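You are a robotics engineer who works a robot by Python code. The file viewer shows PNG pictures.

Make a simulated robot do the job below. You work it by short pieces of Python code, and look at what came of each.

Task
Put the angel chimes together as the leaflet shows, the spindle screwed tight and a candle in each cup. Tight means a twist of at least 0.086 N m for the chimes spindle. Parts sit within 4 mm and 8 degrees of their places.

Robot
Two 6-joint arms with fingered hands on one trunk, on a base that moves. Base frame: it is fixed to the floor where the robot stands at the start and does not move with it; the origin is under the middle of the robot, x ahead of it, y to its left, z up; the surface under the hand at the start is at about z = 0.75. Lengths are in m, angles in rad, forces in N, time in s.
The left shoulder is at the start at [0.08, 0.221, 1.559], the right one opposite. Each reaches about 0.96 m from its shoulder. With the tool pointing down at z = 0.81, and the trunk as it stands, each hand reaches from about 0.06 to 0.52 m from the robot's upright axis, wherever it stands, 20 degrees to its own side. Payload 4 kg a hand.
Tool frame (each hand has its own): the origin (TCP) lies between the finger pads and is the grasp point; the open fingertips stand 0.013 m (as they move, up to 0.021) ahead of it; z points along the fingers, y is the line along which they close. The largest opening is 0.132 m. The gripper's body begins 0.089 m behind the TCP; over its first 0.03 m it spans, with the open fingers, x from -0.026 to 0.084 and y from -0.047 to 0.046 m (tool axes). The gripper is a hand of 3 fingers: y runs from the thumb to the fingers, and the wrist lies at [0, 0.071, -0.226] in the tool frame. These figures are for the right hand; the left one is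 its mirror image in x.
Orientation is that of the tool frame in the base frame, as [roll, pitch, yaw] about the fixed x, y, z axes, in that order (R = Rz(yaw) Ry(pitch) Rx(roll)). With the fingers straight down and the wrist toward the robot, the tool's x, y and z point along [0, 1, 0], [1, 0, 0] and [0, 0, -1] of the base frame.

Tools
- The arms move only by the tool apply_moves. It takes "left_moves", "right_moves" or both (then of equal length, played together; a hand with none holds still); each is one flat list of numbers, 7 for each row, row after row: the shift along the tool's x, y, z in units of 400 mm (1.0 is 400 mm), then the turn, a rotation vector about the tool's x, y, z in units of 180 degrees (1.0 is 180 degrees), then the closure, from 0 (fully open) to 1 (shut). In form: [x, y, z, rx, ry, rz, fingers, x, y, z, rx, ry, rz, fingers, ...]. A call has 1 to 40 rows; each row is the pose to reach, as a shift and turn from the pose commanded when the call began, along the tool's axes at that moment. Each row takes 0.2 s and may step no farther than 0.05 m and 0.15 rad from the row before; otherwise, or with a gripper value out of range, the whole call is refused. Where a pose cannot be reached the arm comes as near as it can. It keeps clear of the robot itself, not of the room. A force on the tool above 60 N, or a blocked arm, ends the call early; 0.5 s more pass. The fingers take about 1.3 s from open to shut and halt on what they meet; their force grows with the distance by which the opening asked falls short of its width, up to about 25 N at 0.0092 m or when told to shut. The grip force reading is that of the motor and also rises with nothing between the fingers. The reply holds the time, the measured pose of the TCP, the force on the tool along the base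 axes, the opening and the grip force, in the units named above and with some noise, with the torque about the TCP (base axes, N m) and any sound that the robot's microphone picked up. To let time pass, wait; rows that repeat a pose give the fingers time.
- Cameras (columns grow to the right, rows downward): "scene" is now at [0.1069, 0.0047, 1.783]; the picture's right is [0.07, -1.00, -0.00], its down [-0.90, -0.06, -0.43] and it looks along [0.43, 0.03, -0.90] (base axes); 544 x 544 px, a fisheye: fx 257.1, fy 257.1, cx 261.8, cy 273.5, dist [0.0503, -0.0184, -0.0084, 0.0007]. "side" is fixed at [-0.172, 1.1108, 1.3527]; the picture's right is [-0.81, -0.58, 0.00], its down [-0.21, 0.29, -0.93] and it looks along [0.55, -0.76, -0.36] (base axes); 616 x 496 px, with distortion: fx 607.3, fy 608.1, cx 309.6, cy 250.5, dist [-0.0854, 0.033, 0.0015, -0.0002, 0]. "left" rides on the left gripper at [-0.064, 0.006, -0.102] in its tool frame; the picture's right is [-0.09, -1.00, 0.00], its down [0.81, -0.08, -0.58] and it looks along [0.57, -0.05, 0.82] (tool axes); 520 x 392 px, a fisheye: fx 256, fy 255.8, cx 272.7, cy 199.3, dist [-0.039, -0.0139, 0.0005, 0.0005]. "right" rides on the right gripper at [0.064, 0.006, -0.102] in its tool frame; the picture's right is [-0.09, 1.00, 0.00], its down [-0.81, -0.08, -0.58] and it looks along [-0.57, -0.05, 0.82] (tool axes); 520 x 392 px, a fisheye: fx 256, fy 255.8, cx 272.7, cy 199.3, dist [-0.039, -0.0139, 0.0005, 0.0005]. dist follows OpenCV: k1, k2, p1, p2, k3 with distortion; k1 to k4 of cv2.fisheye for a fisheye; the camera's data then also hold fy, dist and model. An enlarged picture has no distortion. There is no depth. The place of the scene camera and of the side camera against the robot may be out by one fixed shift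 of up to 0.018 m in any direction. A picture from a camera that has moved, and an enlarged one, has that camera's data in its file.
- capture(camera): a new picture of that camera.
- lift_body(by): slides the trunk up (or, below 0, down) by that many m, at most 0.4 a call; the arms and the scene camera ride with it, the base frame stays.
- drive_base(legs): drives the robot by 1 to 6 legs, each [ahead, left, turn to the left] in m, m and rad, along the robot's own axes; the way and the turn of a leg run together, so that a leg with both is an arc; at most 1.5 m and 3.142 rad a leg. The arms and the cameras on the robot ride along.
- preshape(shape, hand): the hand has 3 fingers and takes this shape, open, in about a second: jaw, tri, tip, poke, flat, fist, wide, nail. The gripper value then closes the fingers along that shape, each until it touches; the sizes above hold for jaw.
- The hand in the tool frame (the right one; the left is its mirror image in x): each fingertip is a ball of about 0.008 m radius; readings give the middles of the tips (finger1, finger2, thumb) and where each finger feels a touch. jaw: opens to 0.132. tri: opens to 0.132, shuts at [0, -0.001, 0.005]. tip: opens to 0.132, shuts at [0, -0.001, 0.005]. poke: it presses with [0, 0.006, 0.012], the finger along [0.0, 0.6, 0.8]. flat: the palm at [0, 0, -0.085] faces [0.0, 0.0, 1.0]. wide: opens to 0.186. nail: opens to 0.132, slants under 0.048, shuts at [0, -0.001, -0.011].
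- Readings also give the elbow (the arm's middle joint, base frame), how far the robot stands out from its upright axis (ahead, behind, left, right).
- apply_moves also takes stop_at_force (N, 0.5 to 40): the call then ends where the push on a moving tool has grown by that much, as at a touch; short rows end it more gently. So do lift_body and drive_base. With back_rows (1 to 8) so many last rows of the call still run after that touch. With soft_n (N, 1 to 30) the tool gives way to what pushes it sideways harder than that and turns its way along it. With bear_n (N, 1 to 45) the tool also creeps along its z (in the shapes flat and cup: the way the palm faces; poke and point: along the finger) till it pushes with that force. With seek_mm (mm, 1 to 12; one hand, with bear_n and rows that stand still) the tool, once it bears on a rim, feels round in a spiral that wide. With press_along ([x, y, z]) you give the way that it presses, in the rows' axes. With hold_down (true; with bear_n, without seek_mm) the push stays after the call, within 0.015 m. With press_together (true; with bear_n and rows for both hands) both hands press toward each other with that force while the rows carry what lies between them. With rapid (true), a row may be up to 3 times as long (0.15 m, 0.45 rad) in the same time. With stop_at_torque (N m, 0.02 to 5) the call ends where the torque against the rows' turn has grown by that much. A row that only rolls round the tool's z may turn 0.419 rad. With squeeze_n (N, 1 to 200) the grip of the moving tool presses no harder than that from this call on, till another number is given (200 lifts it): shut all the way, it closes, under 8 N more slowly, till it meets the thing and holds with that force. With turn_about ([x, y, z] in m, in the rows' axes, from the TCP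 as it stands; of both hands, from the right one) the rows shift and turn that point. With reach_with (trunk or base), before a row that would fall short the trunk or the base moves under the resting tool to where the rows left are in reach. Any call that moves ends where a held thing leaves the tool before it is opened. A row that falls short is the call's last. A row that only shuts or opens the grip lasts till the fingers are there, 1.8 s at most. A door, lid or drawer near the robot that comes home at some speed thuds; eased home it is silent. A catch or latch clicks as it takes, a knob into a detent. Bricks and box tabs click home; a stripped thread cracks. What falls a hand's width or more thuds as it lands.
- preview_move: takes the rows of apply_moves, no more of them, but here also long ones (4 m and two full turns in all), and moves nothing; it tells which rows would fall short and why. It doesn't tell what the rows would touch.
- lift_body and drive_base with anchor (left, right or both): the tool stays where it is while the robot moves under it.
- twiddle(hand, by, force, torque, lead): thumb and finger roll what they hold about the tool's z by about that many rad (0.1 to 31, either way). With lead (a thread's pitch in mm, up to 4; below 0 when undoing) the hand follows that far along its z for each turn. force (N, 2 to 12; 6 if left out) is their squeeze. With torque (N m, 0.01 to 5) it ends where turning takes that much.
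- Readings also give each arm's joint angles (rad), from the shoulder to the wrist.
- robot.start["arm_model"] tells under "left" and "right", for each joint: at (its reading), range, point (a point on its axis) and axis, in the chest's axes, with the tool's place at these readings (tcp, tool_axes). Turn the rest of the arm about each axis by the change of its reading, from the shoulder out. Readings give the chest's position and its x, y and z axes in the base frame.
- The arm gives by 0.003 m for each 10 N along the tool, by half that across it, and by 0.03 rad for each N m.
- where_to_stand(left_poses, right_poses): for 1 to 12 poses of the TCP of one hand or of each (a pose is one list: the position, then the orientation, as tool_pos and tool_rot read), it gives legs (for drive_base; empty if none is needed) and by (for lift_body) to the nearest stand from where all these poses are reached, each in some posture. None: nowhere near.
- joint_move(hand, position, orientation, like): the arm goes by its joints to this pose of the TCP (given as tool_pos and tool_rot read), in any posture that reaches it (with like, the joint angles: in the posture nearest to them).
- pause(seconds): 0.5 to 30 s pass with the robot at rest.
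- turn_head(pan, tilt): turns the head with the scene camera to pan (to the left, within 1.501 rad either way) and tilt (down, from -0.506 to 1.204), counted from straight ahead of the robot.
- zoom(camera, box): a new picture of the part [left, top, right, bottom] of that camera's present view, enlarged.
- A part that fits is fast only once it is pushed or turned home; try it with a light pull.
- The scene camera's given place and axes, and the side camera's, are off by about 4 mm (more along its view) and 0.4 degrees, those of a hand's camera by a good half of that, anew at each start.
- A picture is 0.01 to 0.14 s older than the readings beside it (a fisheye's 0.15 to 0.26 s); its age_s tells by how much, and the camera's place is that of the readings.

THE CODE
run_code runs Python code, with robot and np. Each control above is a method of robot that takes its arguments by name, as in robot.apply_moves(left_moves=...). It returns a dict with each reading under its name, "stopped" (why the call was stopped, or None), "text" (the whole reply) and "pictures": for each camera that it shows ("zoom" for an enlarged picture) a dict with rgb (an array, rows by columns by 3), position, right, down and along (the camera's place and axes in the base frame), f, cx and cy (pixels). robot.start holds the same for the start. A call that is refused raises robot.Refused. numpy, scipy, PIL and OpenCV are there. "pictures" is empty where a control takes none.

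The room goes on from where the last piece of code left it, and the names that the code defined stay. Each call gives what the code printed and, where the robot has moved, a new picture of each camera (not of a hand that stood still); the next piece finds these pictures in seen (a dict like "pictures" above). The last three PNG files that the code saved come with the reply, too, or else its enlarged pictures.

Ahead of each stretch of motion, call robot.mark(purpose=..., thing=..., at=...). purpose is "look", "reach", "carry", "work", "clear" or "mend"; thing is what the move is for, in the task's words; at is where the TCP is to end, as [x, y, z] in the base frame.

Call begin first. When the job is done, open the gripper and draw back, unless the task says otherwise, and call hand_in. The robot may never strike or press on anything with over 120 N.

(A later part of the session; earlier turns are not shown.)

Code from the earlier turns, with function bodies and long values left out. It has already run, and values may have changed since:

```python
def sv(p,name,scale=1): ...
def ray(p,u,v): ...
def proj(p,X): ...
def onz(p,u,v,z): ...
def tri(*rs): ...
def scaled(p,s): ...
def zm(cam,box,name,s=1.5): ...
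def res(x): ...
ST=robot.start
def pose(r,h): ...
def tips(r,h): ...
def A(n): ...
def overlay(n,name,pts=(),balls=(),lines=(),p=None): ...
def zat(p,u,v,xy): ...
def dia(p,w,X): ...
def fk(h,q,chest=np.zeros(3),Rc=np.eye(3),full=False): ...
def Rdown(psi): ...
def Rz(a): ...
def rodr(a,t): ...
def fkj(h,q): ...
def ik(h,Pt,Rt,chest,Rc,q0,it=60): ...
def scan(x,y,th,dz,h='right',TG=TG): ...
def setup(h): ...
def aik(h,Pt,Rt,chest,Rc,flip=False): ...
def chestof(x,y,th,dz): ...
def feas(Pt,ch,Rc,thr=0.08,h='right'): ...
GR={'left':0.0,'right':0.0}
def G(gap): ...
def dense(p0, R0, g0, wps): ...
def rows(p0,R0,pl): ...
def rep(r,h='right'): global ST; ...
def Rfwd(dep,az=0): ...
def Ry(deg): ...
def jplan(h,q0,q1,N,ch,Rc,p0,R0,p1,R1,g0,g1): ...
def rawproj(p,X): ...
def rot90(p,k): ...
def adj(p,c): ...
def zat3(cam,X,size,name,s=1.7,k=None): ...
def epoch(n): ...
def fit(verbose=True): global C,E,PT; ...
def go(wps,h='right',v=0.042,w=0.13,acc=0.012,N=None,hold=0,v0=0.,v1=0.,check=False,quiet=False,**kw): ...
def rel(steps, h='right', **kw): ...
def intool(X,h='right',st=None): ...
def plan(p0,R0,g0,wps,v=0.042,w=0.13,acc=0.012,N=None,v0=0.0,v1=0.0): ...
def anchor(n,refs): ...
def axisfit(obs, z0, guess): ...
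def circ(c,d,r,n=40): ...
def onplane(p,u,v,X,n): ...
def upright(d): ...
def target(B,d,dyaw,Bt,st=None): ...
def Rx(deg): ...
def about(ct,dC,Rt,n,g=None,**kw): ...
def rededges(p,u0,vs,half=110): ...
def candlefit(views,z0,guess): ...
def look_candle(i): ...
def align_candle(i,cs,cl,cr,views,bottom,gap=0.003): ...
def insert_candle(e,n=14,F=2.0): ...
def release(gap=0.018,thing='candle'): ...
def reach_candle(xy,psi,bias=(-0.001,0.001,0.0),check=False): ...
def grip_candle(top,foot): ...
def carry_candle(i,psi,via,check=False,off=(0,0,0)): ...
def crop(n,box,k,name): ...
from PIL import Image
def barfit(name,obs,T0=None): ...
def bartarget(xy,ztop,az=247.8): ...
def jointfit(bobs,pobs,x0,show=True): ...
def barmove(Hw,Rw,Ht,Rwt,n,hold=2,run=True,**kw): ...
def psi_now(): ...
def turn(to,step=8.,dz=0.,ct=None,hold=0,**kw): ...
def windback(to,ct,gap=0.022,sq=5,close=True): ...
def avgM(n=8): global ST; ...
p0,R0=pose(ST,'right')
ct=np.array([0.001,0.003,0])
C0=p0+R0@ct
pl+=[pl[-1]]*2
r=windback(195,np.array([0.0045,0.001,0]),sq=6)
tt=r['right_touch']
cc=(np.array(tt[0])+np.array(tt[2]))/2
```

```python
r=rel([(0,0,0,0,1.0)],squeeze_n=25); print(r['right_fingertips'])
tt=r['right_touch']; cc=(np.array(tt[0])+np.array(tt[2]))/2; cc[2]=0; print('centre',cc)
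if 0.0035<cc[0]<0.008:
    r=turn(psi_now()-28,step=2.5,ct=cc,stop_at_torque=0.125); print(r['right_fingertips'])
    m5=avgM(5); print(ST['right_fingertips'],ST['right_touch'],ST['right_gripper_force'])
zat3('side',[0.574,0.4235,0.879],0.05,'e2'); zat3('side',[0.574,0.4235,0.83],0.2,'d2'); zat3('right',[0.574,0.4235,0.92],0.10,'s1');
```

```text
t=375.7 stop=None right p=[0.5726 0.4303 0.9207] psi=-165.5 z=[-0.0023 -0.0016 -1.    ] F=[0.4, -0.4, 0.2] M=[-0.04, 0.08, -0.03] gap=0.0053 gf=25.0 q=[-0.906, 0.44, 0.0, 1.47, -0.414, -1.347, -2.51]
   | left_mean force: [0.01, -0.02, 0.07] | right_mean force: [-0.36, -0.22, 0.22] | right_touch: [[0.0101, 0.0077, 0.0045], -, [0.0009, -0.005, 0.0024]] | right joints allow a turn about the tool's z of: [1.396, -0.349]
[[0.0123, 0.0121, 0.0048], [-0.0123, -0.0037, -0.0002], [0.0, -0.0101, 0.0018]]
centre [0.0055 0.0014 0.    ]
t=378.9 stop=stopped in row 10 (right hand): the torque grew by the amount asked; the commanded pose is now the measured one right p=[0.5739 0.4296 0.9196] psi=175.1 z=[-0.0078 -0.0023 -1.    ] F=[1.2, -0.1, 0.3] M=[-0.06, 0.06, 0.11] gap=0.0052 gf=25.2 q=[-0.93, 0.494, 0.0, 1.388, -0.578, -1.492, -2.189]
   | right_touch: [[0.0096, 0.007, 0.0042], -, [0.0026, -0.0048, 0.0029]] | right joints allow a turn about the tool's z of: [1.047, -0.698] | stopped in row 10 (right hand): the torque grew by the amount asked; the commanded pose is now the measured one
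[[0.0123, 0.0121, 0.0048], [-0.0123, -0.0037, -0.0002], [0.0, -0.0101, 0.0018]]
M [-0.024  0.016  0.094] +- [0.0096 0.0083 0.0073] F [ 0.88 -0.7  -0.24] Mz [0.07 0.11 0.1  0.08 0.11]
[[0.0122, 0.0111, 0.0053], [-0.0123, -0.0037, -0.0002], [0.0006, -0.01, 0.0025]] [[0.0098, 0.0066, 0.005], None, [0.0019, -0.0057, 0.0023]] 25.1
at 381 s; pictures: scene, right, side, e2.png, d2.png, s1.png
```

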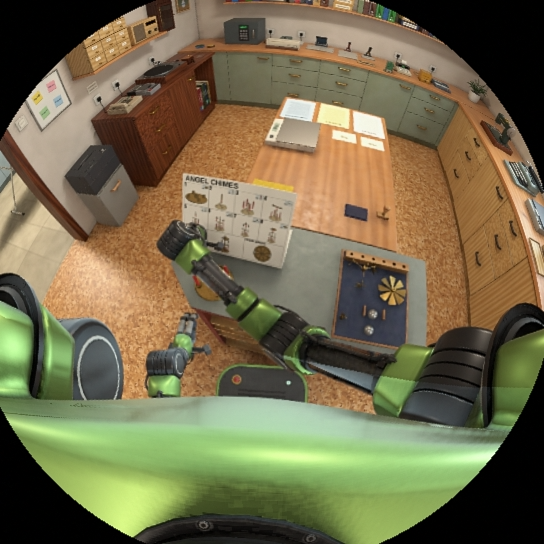

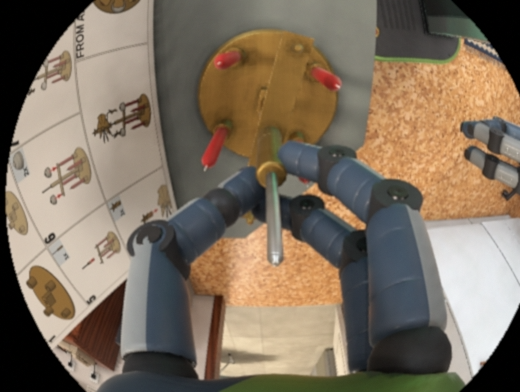

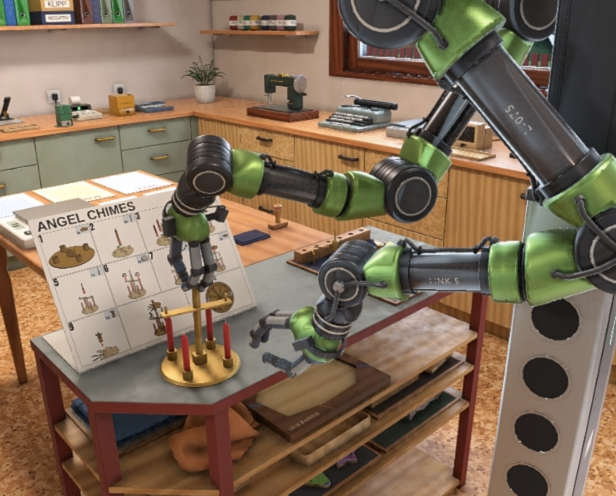

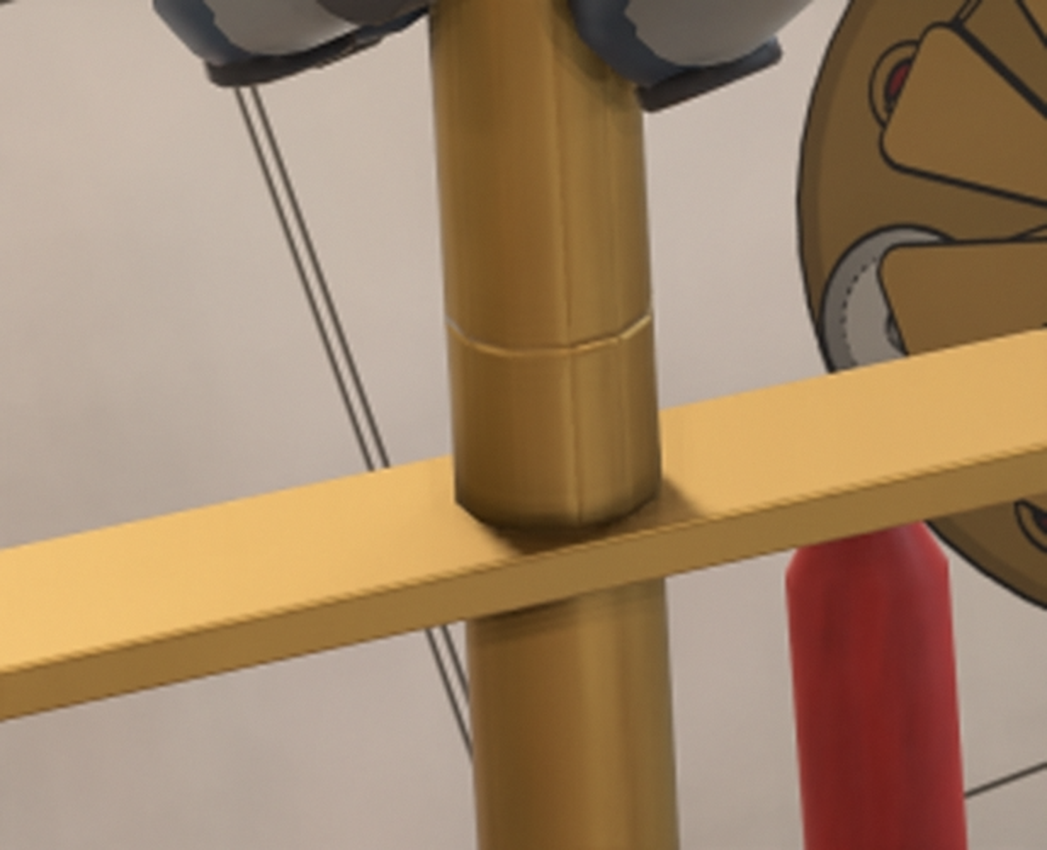

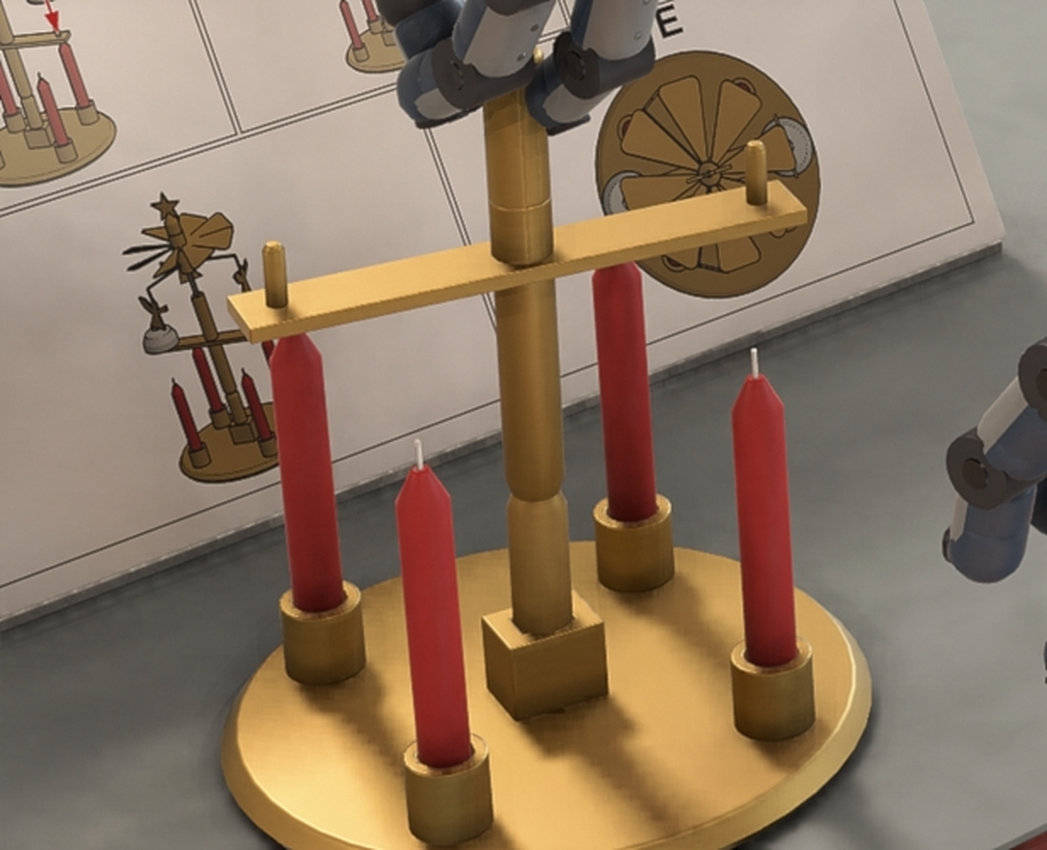

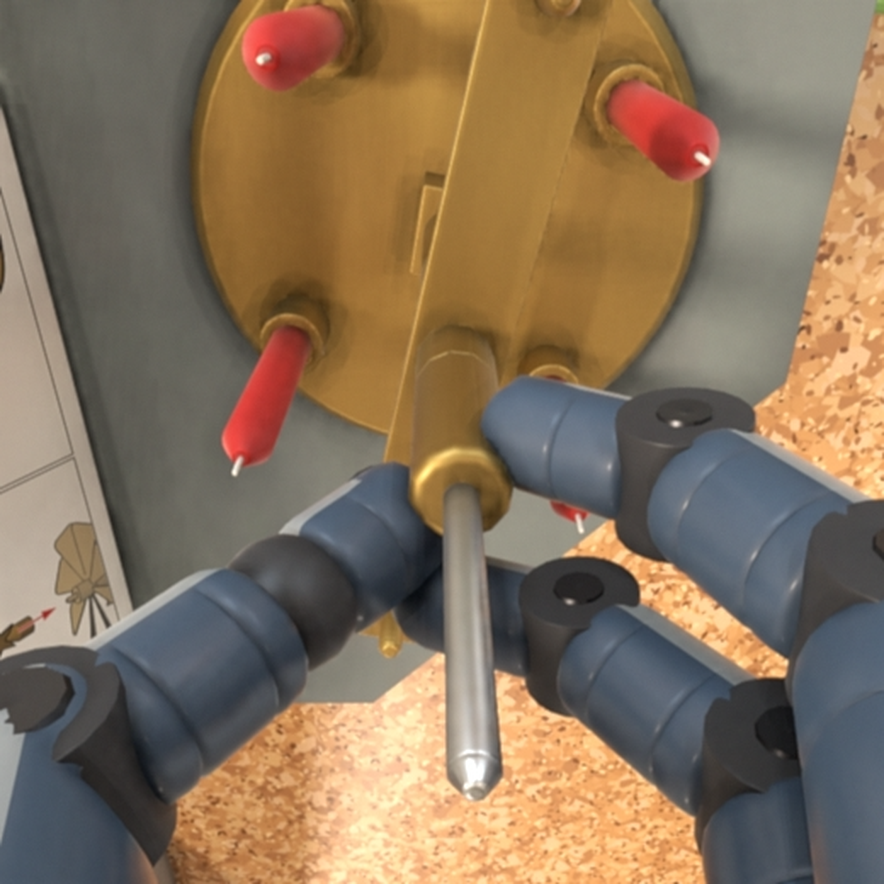

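```python
tt=ST['right_touch']; cc=(np.array(tt[0])+np.array(tt[2]))/2; cc[2]=0
r=turn(psi_now()-6,step=1.5,ct=cc,stop_at_torque=0.06); print(r['right_fingertips'])
m6=avgM(6); print(ST['right_fingertips'],ST['right_touch'],ST['right_gripper_force'])
zat3('side',[0.574,0.4235,0.879],0.05,'e2'); zat3('side',[0.574,0.4235,0.83],0.2,'d2');
```

```text
t=382.7 stop=None right p=[0.5732 0.4292 0.919 ] psi=169.1 z=[-0.0101 -0.0072 -0.9999] F=[1.5, -0.3, -0.7] M=[-0.03, 0.0, 0.16] gap=0.0048 gf=25.3 q=[-0.935, 0.511, 0.0, 1.356, -0.616, -1.543, -2.098]
   | right_touch: [[0.0102, 0.0071, 0.0051], -, [0.002, -0.006, 0.0034]] | right joints allow a turn about the tool's z of: [0.873, -0.873]
[[0.0122, 0.0111, 0.0053], [-0.0123, -0.0037, -0.0002], [0.0006, -0.01, 0.0025]]
M [-0.0067 -0.0117  0.1367] +- [0.0096 0.0112 0.0073] F [ 1.0333 -0.1    -0.3   ] Mz [0.15 0.15 0.11 0.16 0.13 0.12]
[[0.0122, 0.0111, 0.0053], [-0.0123, -0.0037, -0.0002], [0.0002, -0.0118, 0.0034]] [[0.0097, 0.0071, 0.0049], None, [0.0022, -0.0059, 0.0031]] 25.5
at 386 s; pictures: scene, right, side, e2.png, d2.png
```

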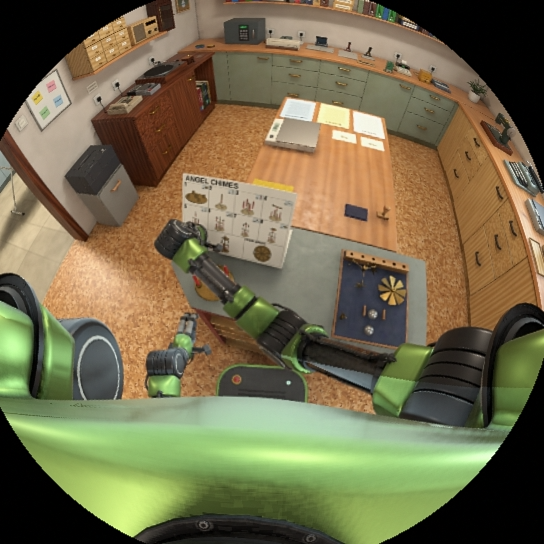

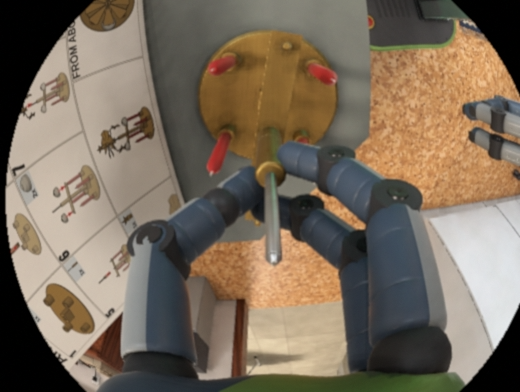

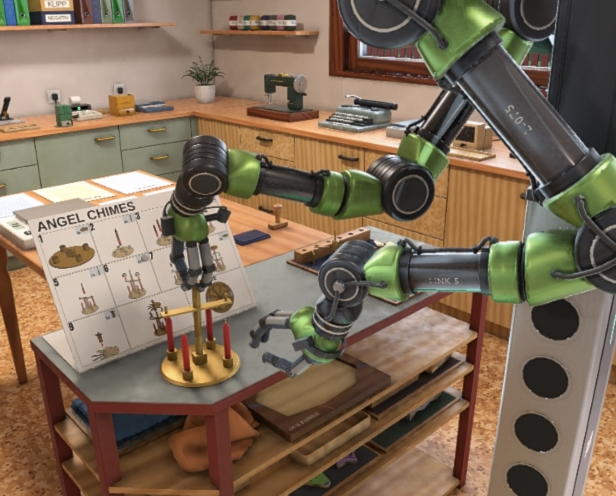

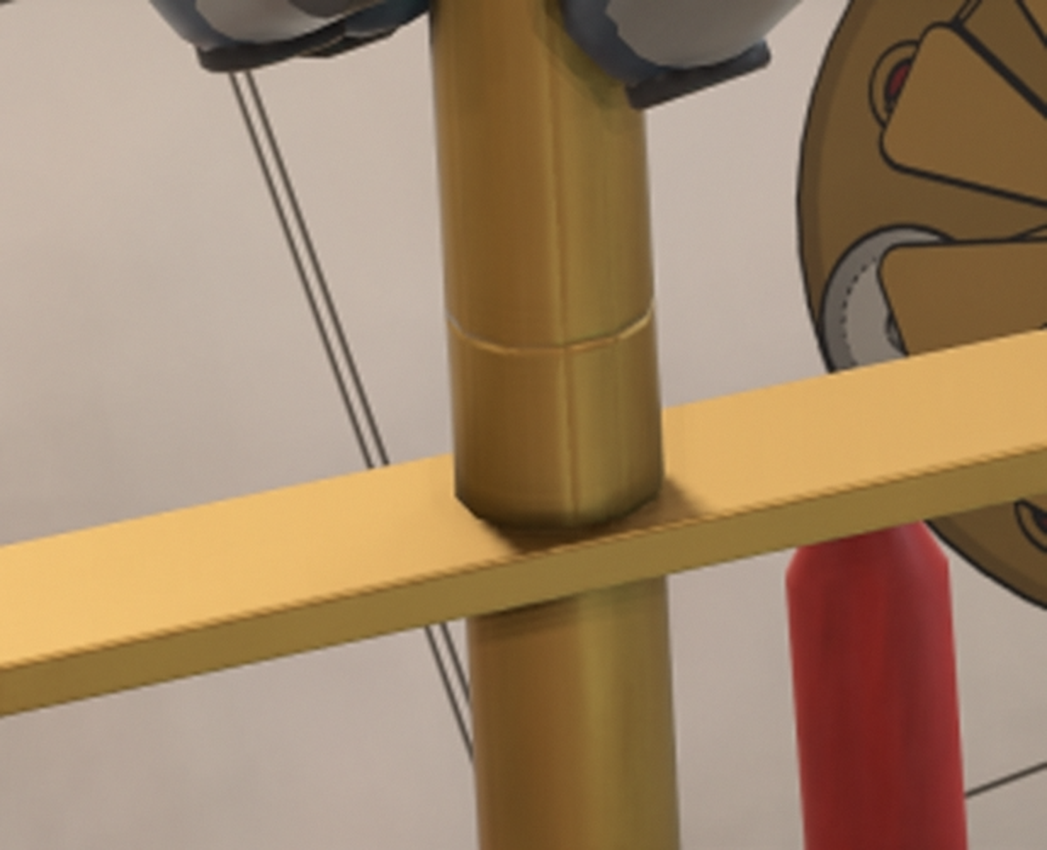

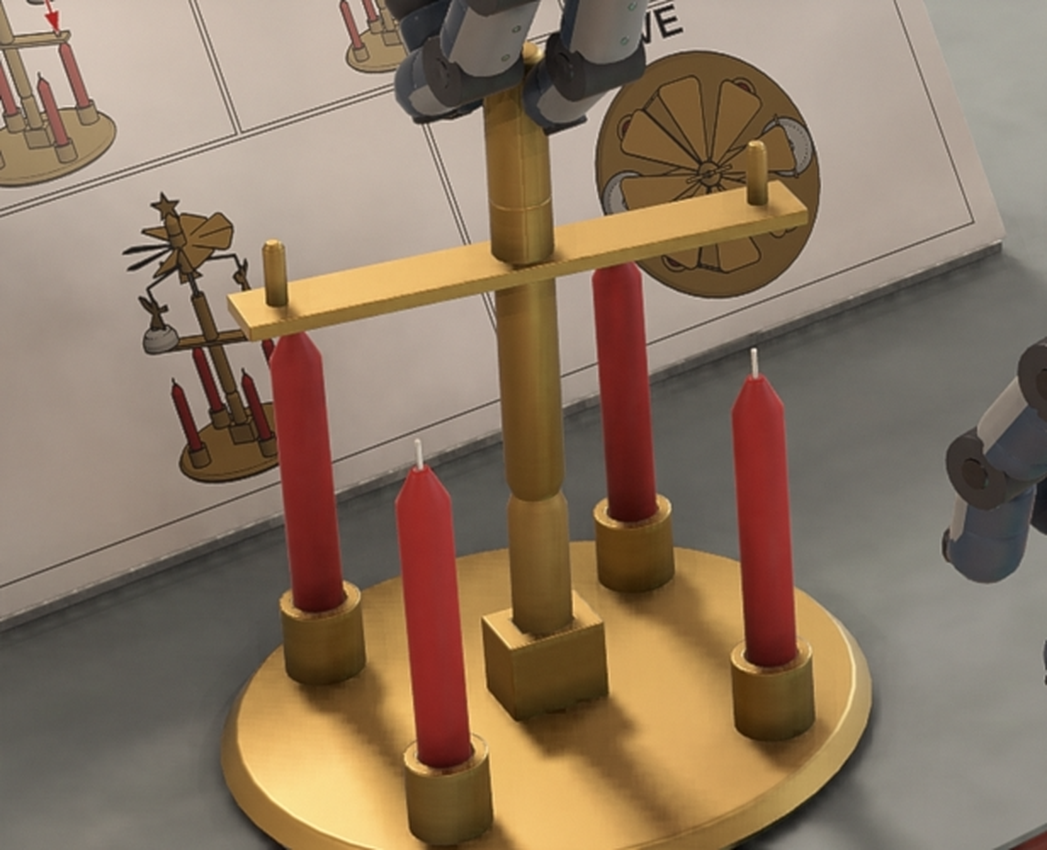

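```python
p,R=pose(ST,'right'); robot.mark(purpose='clear',thing='spindle',at=[float(p[0]),float(p[1]),1.0])
r=rel([(0,0,0,0,1.0)],squeeze_n=4); print(r['right_fingertips'])
r=rel([(0,0,0,0,G(0.035))]); print(r['right_fingertips'],r.get('right_touch'))
zat3('side',[0.574,0.4235,0.879],0.05,'e2')
zat3('scene',[0.45,-0.167,0.772],0.16,'f1'); zat3('side',[0.45,-0.167,0.772],0.16,'f2')
```

```text
t=386.5 stop=None right p=[0.5745 0.4297 0.9203] psi=169.0 z=[-0.0092 -0.0023 -1.    ] F=[0.4, 0.2, 0.6] M=[-0.01, 0.01, 0.09] gap=0.0049 gf=6.1 q=[-0.935, 0.511, 0.0, 1.358, -0.616, -1.543, -2.098]
   | left_mean force: [0.0, -0.24, 0.07] | right_mean force: [0.9, -0.22, 0.22] | right_touch: [[0.0105, 0.0062, 0.0049], -, [0.0038, -0.0067, 0.0038]] | right joints allow a turn about the tool's z of: [0.873, -0.873]
[[0.0122, 0.0111, 0.0053], [-0.0119, 0.0002, 0.002], [0.0003, -0.0118, 0.0038]]
t=387.8 stop=None right p=[0.5743 0.4295 0.9199] psi=168.9 z=[-0.0127 -0.0046 -0.9999] F=[0.9, 0.7, 0.2] M=[0.02, -0.01, -0.02] gap=0.0345 gf=0.1 q=[-0.935, 0.513, 0.0, 1.356, -0.616, -1.545, -2.094]
   | left_mean force: [0.11, -0.11, -0.07] | right_mean force: [0.23, 0.22, 0.59] | right joints allow a turn about the tool's z of: [0.873, -0.873]
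[[0.0119, 0.0254, 0.0045], [-0.0124, 0.0244, 0.0045], [0.0003, -0.0267, 0.0043]] None
at 388 s; pictures: scene, right, side, e2.png, f1.png, f2.png
```

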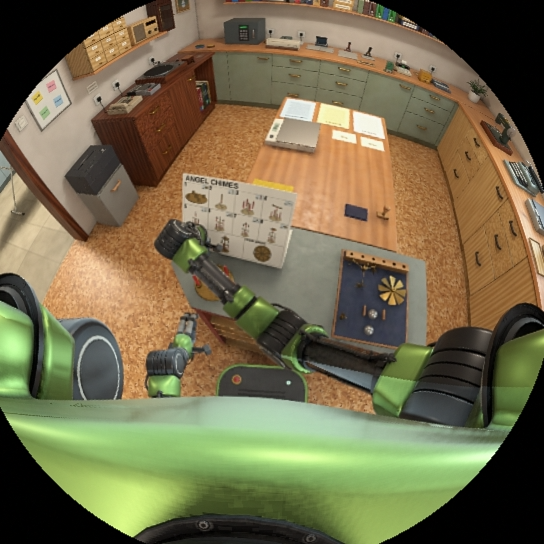

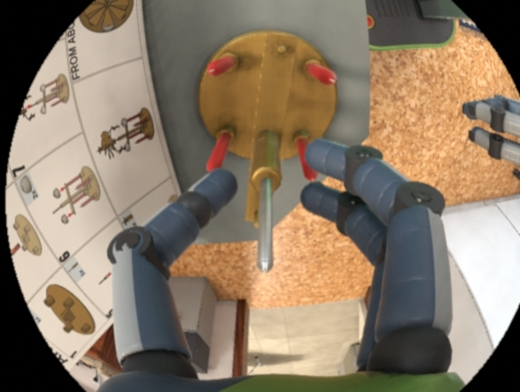

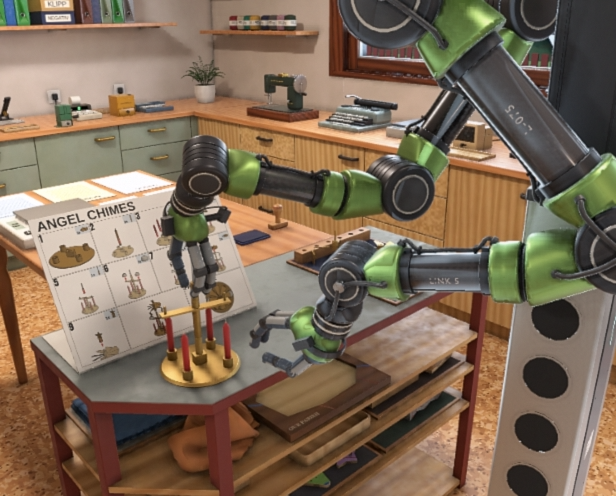

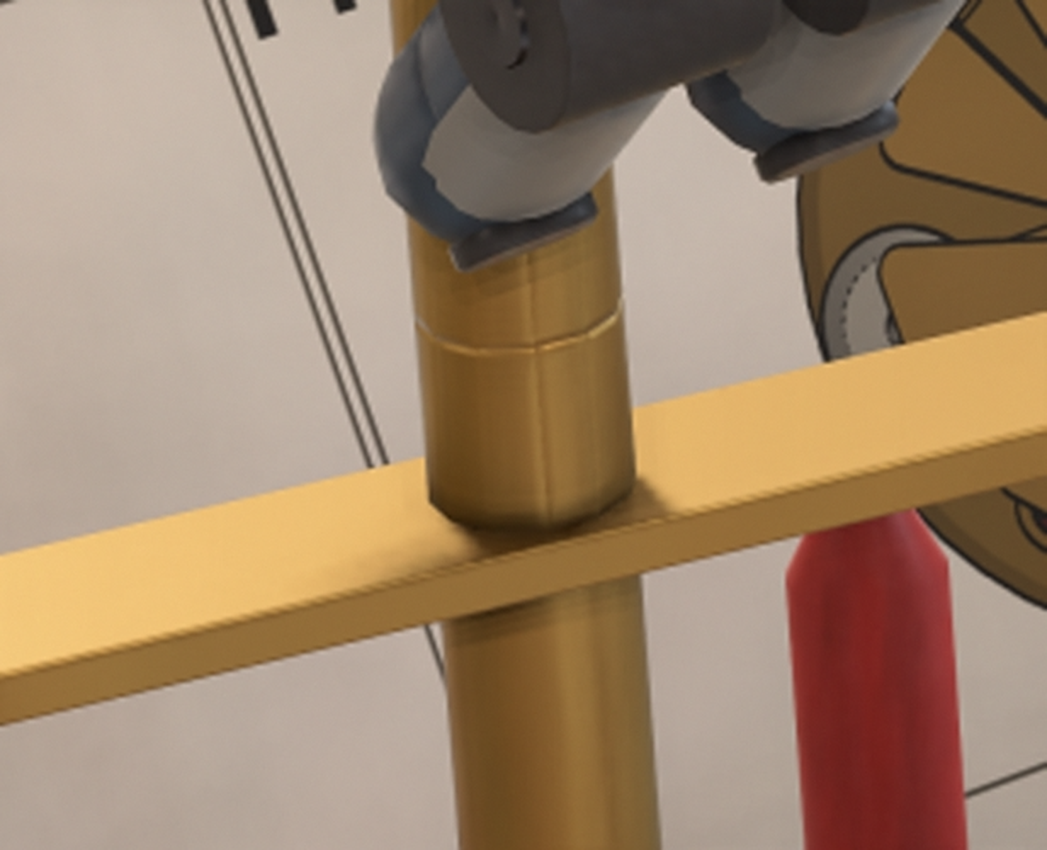

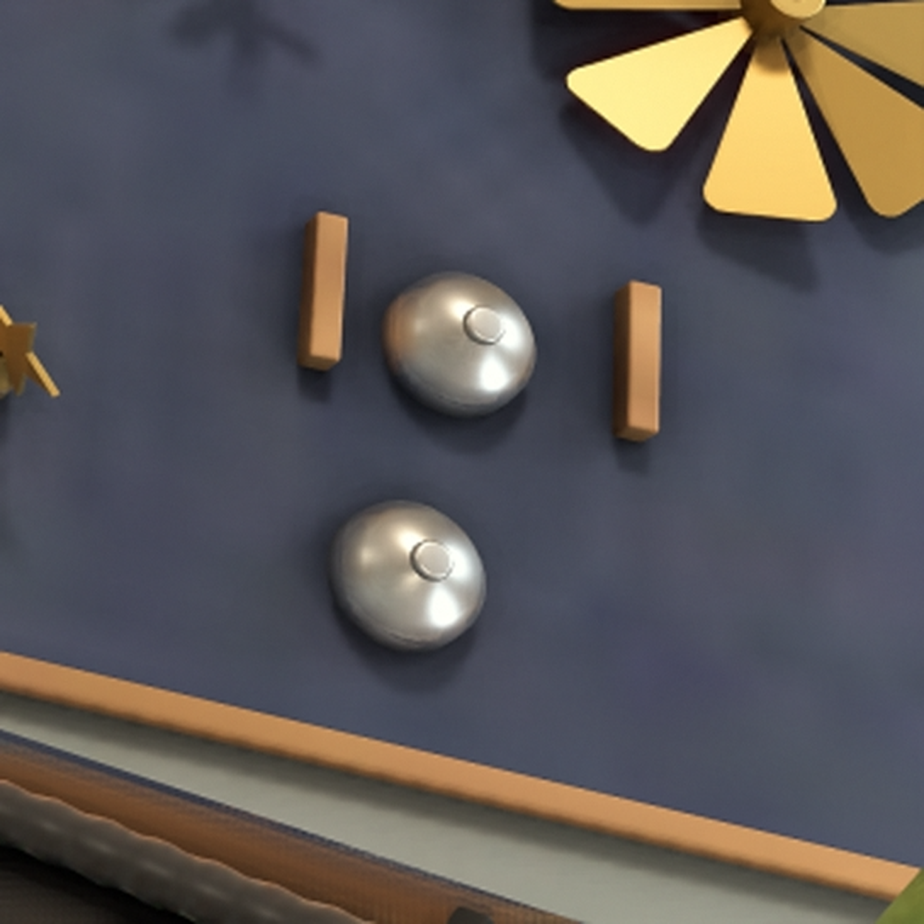

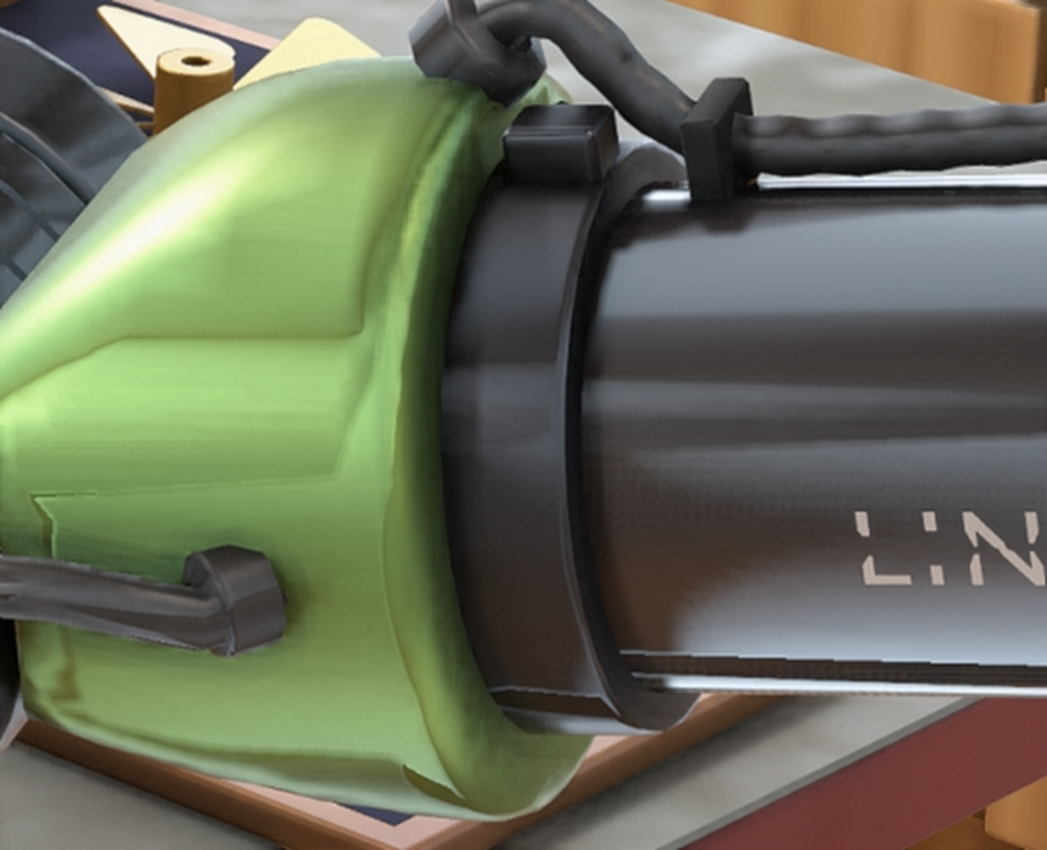

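```python
pl_=A('d2')
# points on the leaflet through the side camera
raw=robot.capture(camera='side')['pictures']['side']
z=robot.zoom(camera='side',box=[110,255,170,315])['pictures']['zoom']; Image.fromarray(z['rgb']).resize((1000,806),Image.BICUBIC).save('g1.png')
z=robot.zoom(camera='side',box=[135,290,185,345])['pictures']['zoom']; Image.fromarray(z['rgb']).resize((1000,806),Image.BICUBIC).save('g2.png')
zat3('scene',[0.42,-0.157,0.772],0.05,'f1',s=1.5);
```

```text
at 388 s; pictures: g1.png, g2.png, f1.png
```

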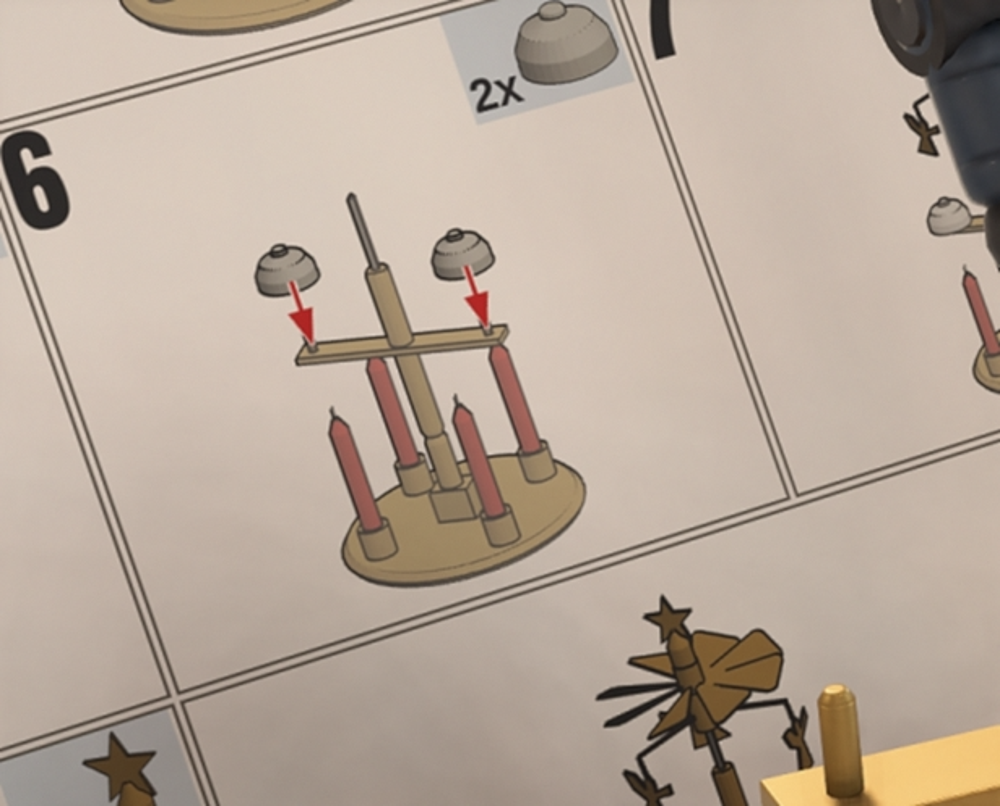

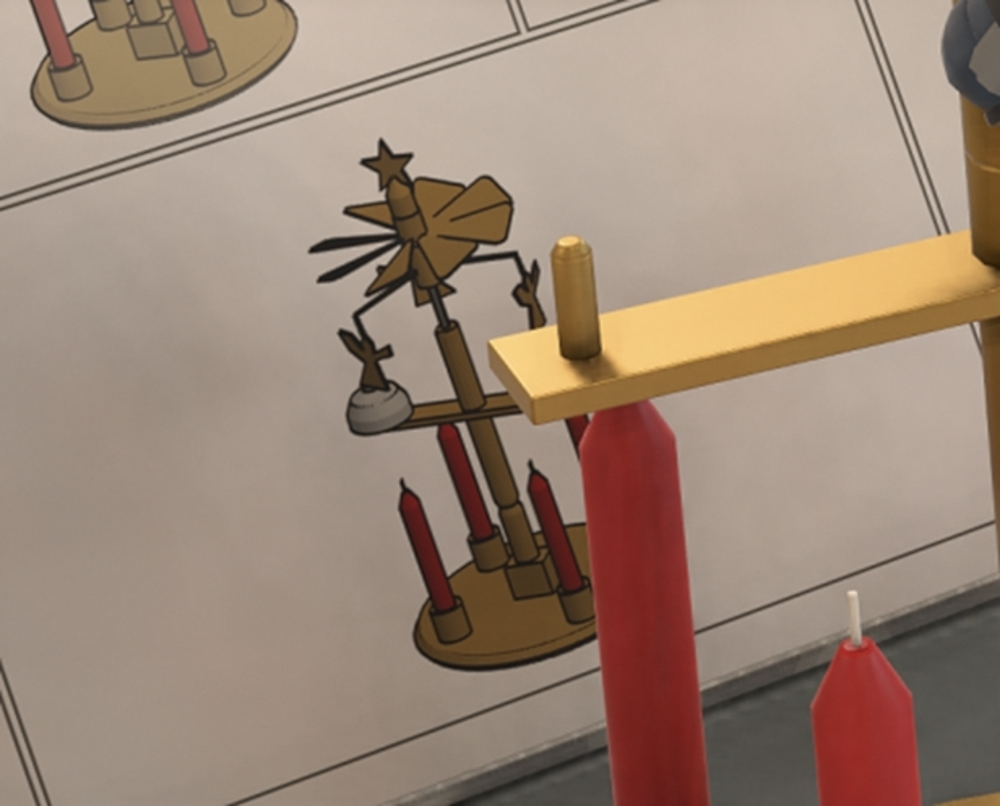

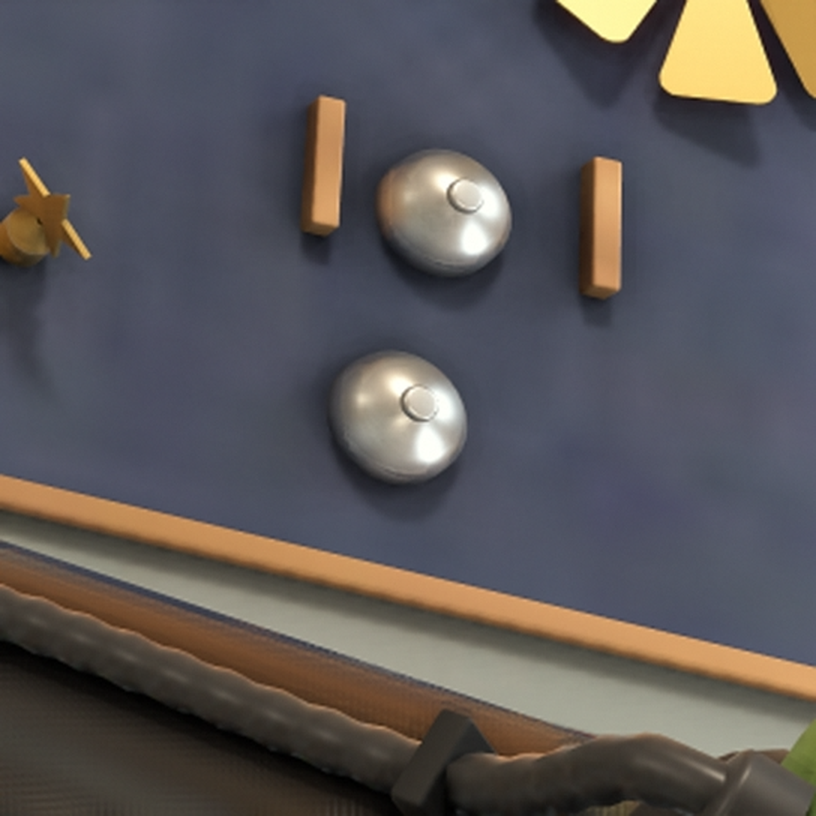

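```python
p=A('f1')
blk1=[onz(p,u,v,0.769) for u,v in[(317,96),(346,100),(337,226),(309,222)]]; blk2=[onz(p,u,v,0.769) for u,v in[(594,157),(621,160),(621,288),(594,285)]]
bA=onz(p,465,194,0.7817); bB=onz(p,419,403,0.7817); print(bA,bB)
print(np.round((np.array(blk1)-bA)*1000,1)); print(np.round((np.array(blk2)-bA)*1000,1))
ch=np.array(ST['chest position']); Rc=np.array(ST['chest axes']).T
for nm,b in (('A',bA),('B',bB)):
    print(nm,[(psi,round(float(aik('right',np.r_[b[:2],0.772],Rdown(psi),ch,Rc)[1]),2)) for psi in range(-40,200,10)])
```

```text
[ 0.4808 -0.1772  0.7817] [ 0.4186 -0.1563  0.7817]
[[ 31.6  34.2 -12.7]
 [ 31.   25.7 -12.7]
 [ -8.2  32.8 -12.7]
 [ -7.6  40.8 -12.7]]
[[ 18.5 -45.4 -12.7]
 [ 18.1 -53.2 -12.7]
 [-20.9 -47.2 -12.7]
 [-20.5 -39.5 -12.7]]
A [(-40, -0.29), (-30, -0.3), (-20, -0.29), (-10, -0.27), (0, -0.23), (10, -0.17), (20, -0.11), (30, -0.03), (40, 0.06), (50, 0.15), (60, 0.26), (70, 0.36), (80, 0.48), (90, 0.59), (100, 0.71), (110, 0.73), (120, 0.63), (130, 0.41), (140, 0.15), (150, -0.12), (160, 0.11), (170, 0.37), (180, 0.59), (190, 0.73)]
B [(-40, -0.31), (-30, -0.32), (-20, -0.31), (-10, -0.28), (0, -0.24), (10, -0.18), (20, -0.11), (30, -0.03), (40, 0.06), (50, 0.15), (60, 0.26), (70, 0.37), (80, 0.49), (90, 0.61), (100, 0.61), (110, 0.59), (120, 0.58), (130, 0.39), (140, 0.11), (150, -0.09), (160, 0.2), (170, 0.47), (180, 0.58), (190, 0.6)]
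at 388 s; pictures: none, as the robot has not moved
```

```python
p0,R0=pose(ST,'right'); Rs=Rdown(110); g=G(0.056)
ph=np.r_[bB[:2],0.795]+np.array([0,0.001,0])-Rs@np.array([0,0.0015,0])
wps=[(p0+R0@np.array([0.05,0,-0.012]),R0,G(0.04),0.02),(np.array([0.51,0.15,0.92]),Rdown(143),g,0.08),(ph+[0.005,0.02,0.06],Rs,g,0.035),(ph,Rs,g)]
go(wps,v0=(0.04,0.015),v1=(0.03,0.012),hold=2,check=True)
robot.mark(purpose='reach',thing='bell',at=[float(ph[0]),float(ph[1]),0.7715])
r=go(wps,v0=(0.04,0.015),v1=(0.03,0.012),hold=2)
zat3('right',np.r_[bB[:2],0.775],0.11,'s1'); zat3('left',[0.574,0.4235,0.89],0.17,'b2'); zat3('side',[0.574,0.4235,0.90],0.19,'b3');
```

```text
24 rows; margins [0.47, 0.45, 0.43, 0.41, 0.37, 0.33, 0.29, 0.26, 0.25, 0.25, 0.26, 0.29, 0.33, 0.32, 0.31, 0.32, 0.34, 0.39, 0.44, 0.47, 0.5, 0.52, 0.52, 0.52]
right hand would fall short: row 19, 20, 21, 22, 23, 24 (row 19: the arm would meet the robot's body; short by 0.02 m and 0.0 rad; another posture of the arm reaches the last pose; with reach_with the robot looks for a place from which the rows are in reach)
t=392.0 stop=None right p=[ 0.4258 -0.1393  0.8419] psi=110.3 z=[ 0.0008  0.0094 -1.    ] F=[0.7, 0.1, -0.5] M=[0.0, 0.02, 0.03] gap=0.0554 gf=0.0 q=[0.304, -0.4, 0.0, 2.19, -0.541, -1.354, -2.224]
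   | right hand out of reach, approached as far as the arm can: row 18 (row 18: the arm would meet the robot's body; short by 0.007 m and 0.017 rad) | right joints allow a turn about the tool's z of: [0.873, 0.0]
at 392 s; pictures: scene, right, side, s1.png, b2.png, b3.png
```

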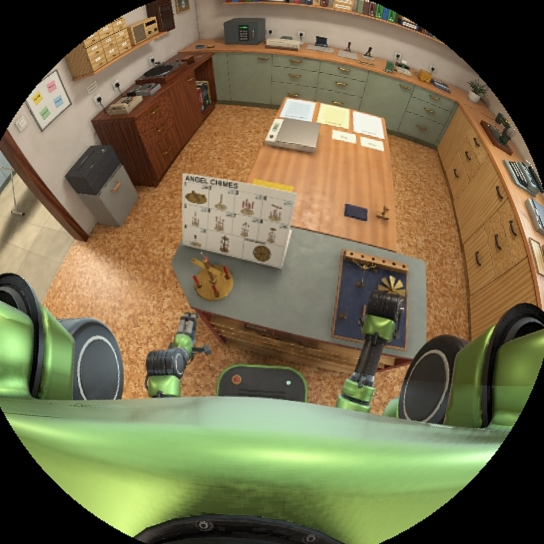

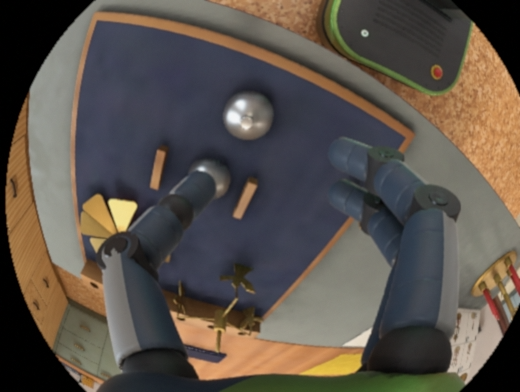

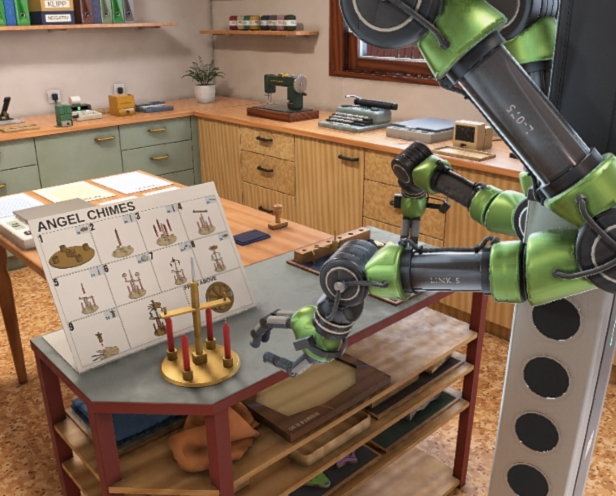

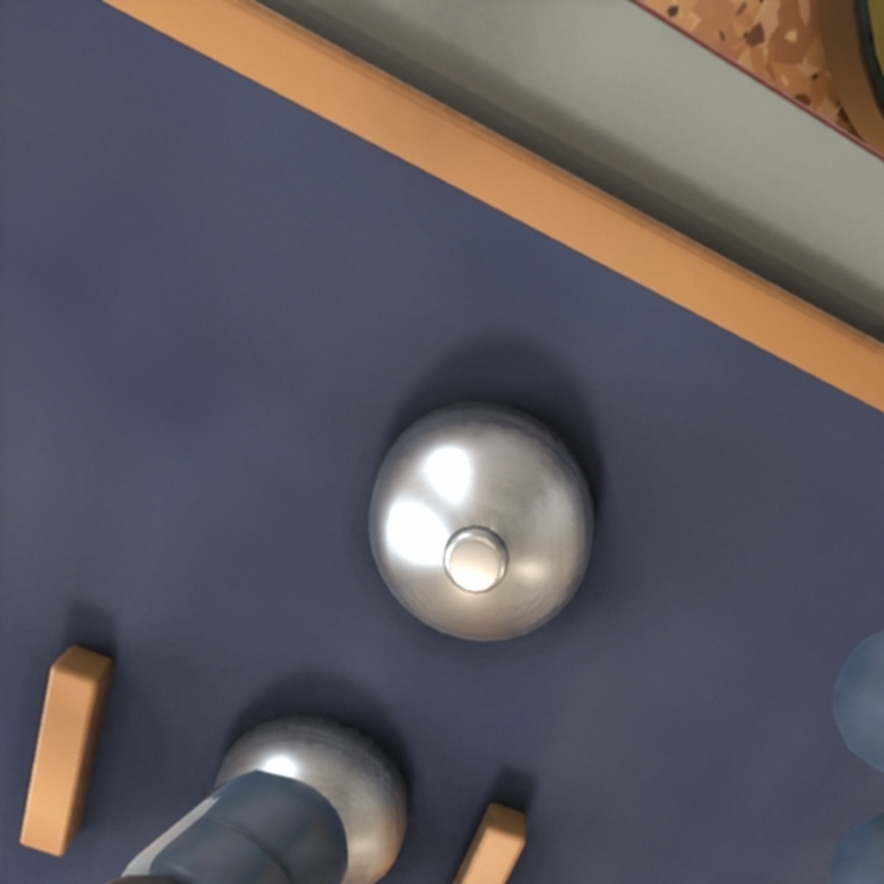

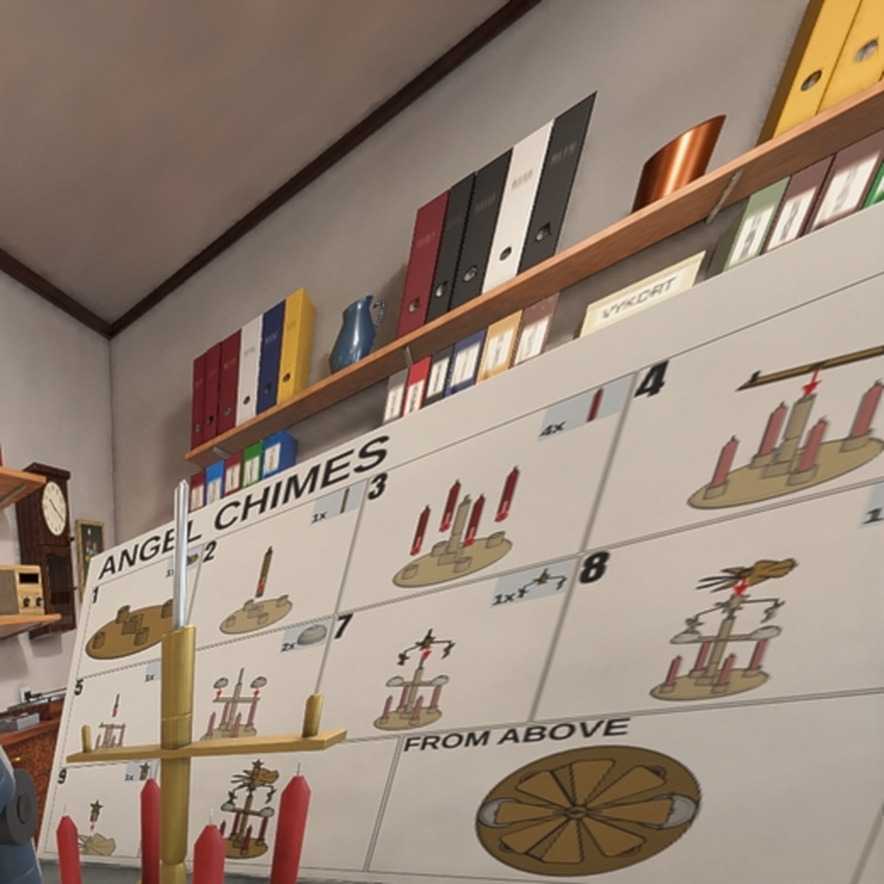

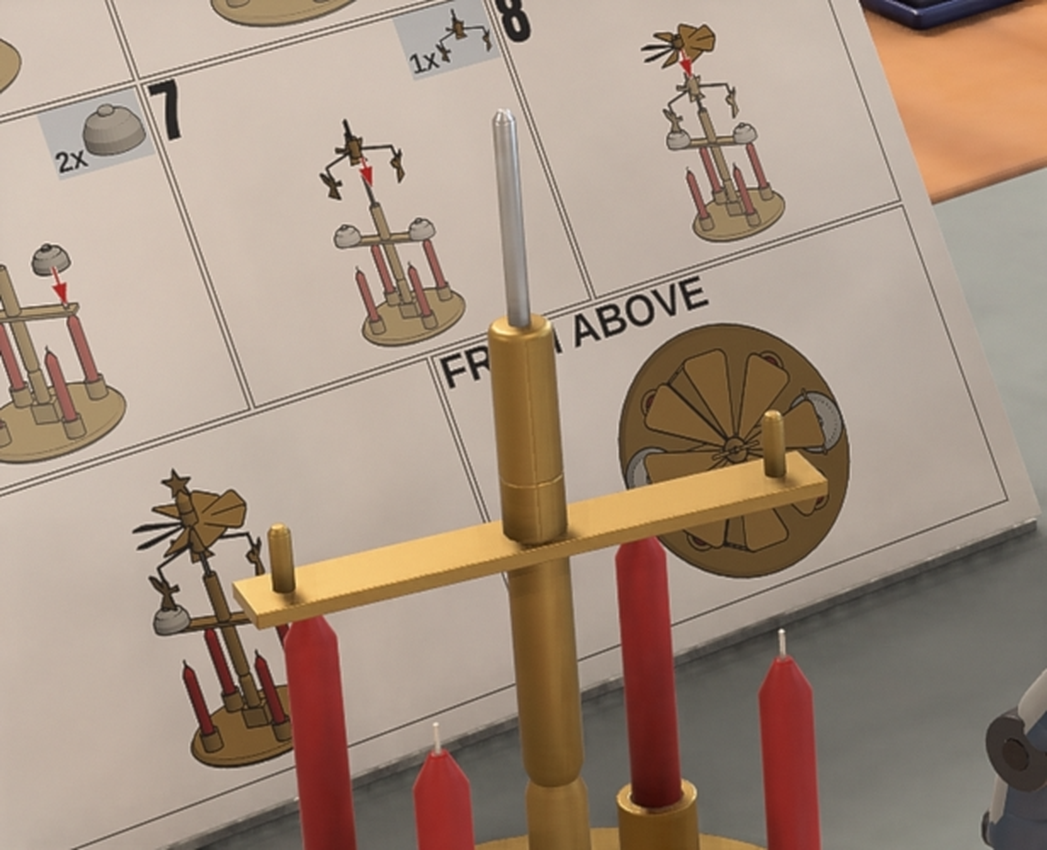

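```python
def pv(wps,h='right',**kw):
    p0,R0=pose(ST,h); pl=plan(p0,R0,GR[h],wps,v=kw.get('v',0.042),w=kw.get('w',0.13),acc=kw.get('acc',0.012),N=None,v0=kw.get('v0',0.),v1=kw.get('v1',0.))
    return robot.preview_move(**{h+'_moves':rows(p0,R0,pl)})['text'].split('\n')[0]
def gos(wps,**kw):
    t=pv(wps,**kw); print(t)
    if 'every row is in reach' in t: return go(wps,**kw)
    return None
g=G(0.056); GR['right']=g
ch=np.array(ST['chest position']); Rc=np.array(ST['chest axes']).T
for nm,b,ps in (('B',bB,(60,70,80,90,100)),('A',bA,(100,110,120,130,137))):
    for psi in ps:
        print(nm,psi,np.round(aik('right',np.r_[b[:2],0.771],Rdown(psi),ch,Rc)[0],2),pv([(np.r_[b[:2],0.81],Rdown(psi),g),(np.r_[b[:2],0.771],Rdown(psi),g)])[:150])
s1=A('s1'); print(onz(s1,476,562,0.7817),onz(s1,476,562,0.7787),onz(s1,482,510,0.761),onz(s1,482,510,0.758))
```

```text
B 60 [ 0.31 -0.24  0.    1.85 -0.69 -1.75 -1.43] every row is in reach
B 70 [ 0.3  -0.27  0.    1.88 -0.7  -1.63 -1.56] every row is in reach
B 80 [ 0.31 -0.3   0.    1.9  -0.69 -1.52 -1.69] every row is in reach
B 90 [ 0.32 -0.33  0.    1.93 -0.67 -1.39 -1.83] every row is in reach
B 100 [ 0.34 -0.37  0.    1.95 -0.63 -1.27 -1.98] every row is in reach
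A 100 [ 0.33 -0.19  0.    1.81 -0.63 -1.3  -2.  ] every row is in reach
A 110 [ 0.36 -0.22  0.    1.83 -0.56 -1.18 -2.17] every row is in reach
A 120 [ 0.39 -0.24  0.    1.85 -0.47 -1.08 -2.37] every row is in reach
A 130 [ 0.42 -0.26  0.    1.87 -0.34 -0.99 -2.59] every row is in reach
A 137 [ 0.45 -0.27  0.    1.87 -0.24 -0.95 -2.76] every row is in reach
[ 0.4212 -0.1558  0.7817] [ 0.4222 -0.1558  0.7787] [ 0.4196 -0.1567  0.761 ] [ 0.4205 -0.1567  0.758 ]
at 392 s; pictures: scene, side
```

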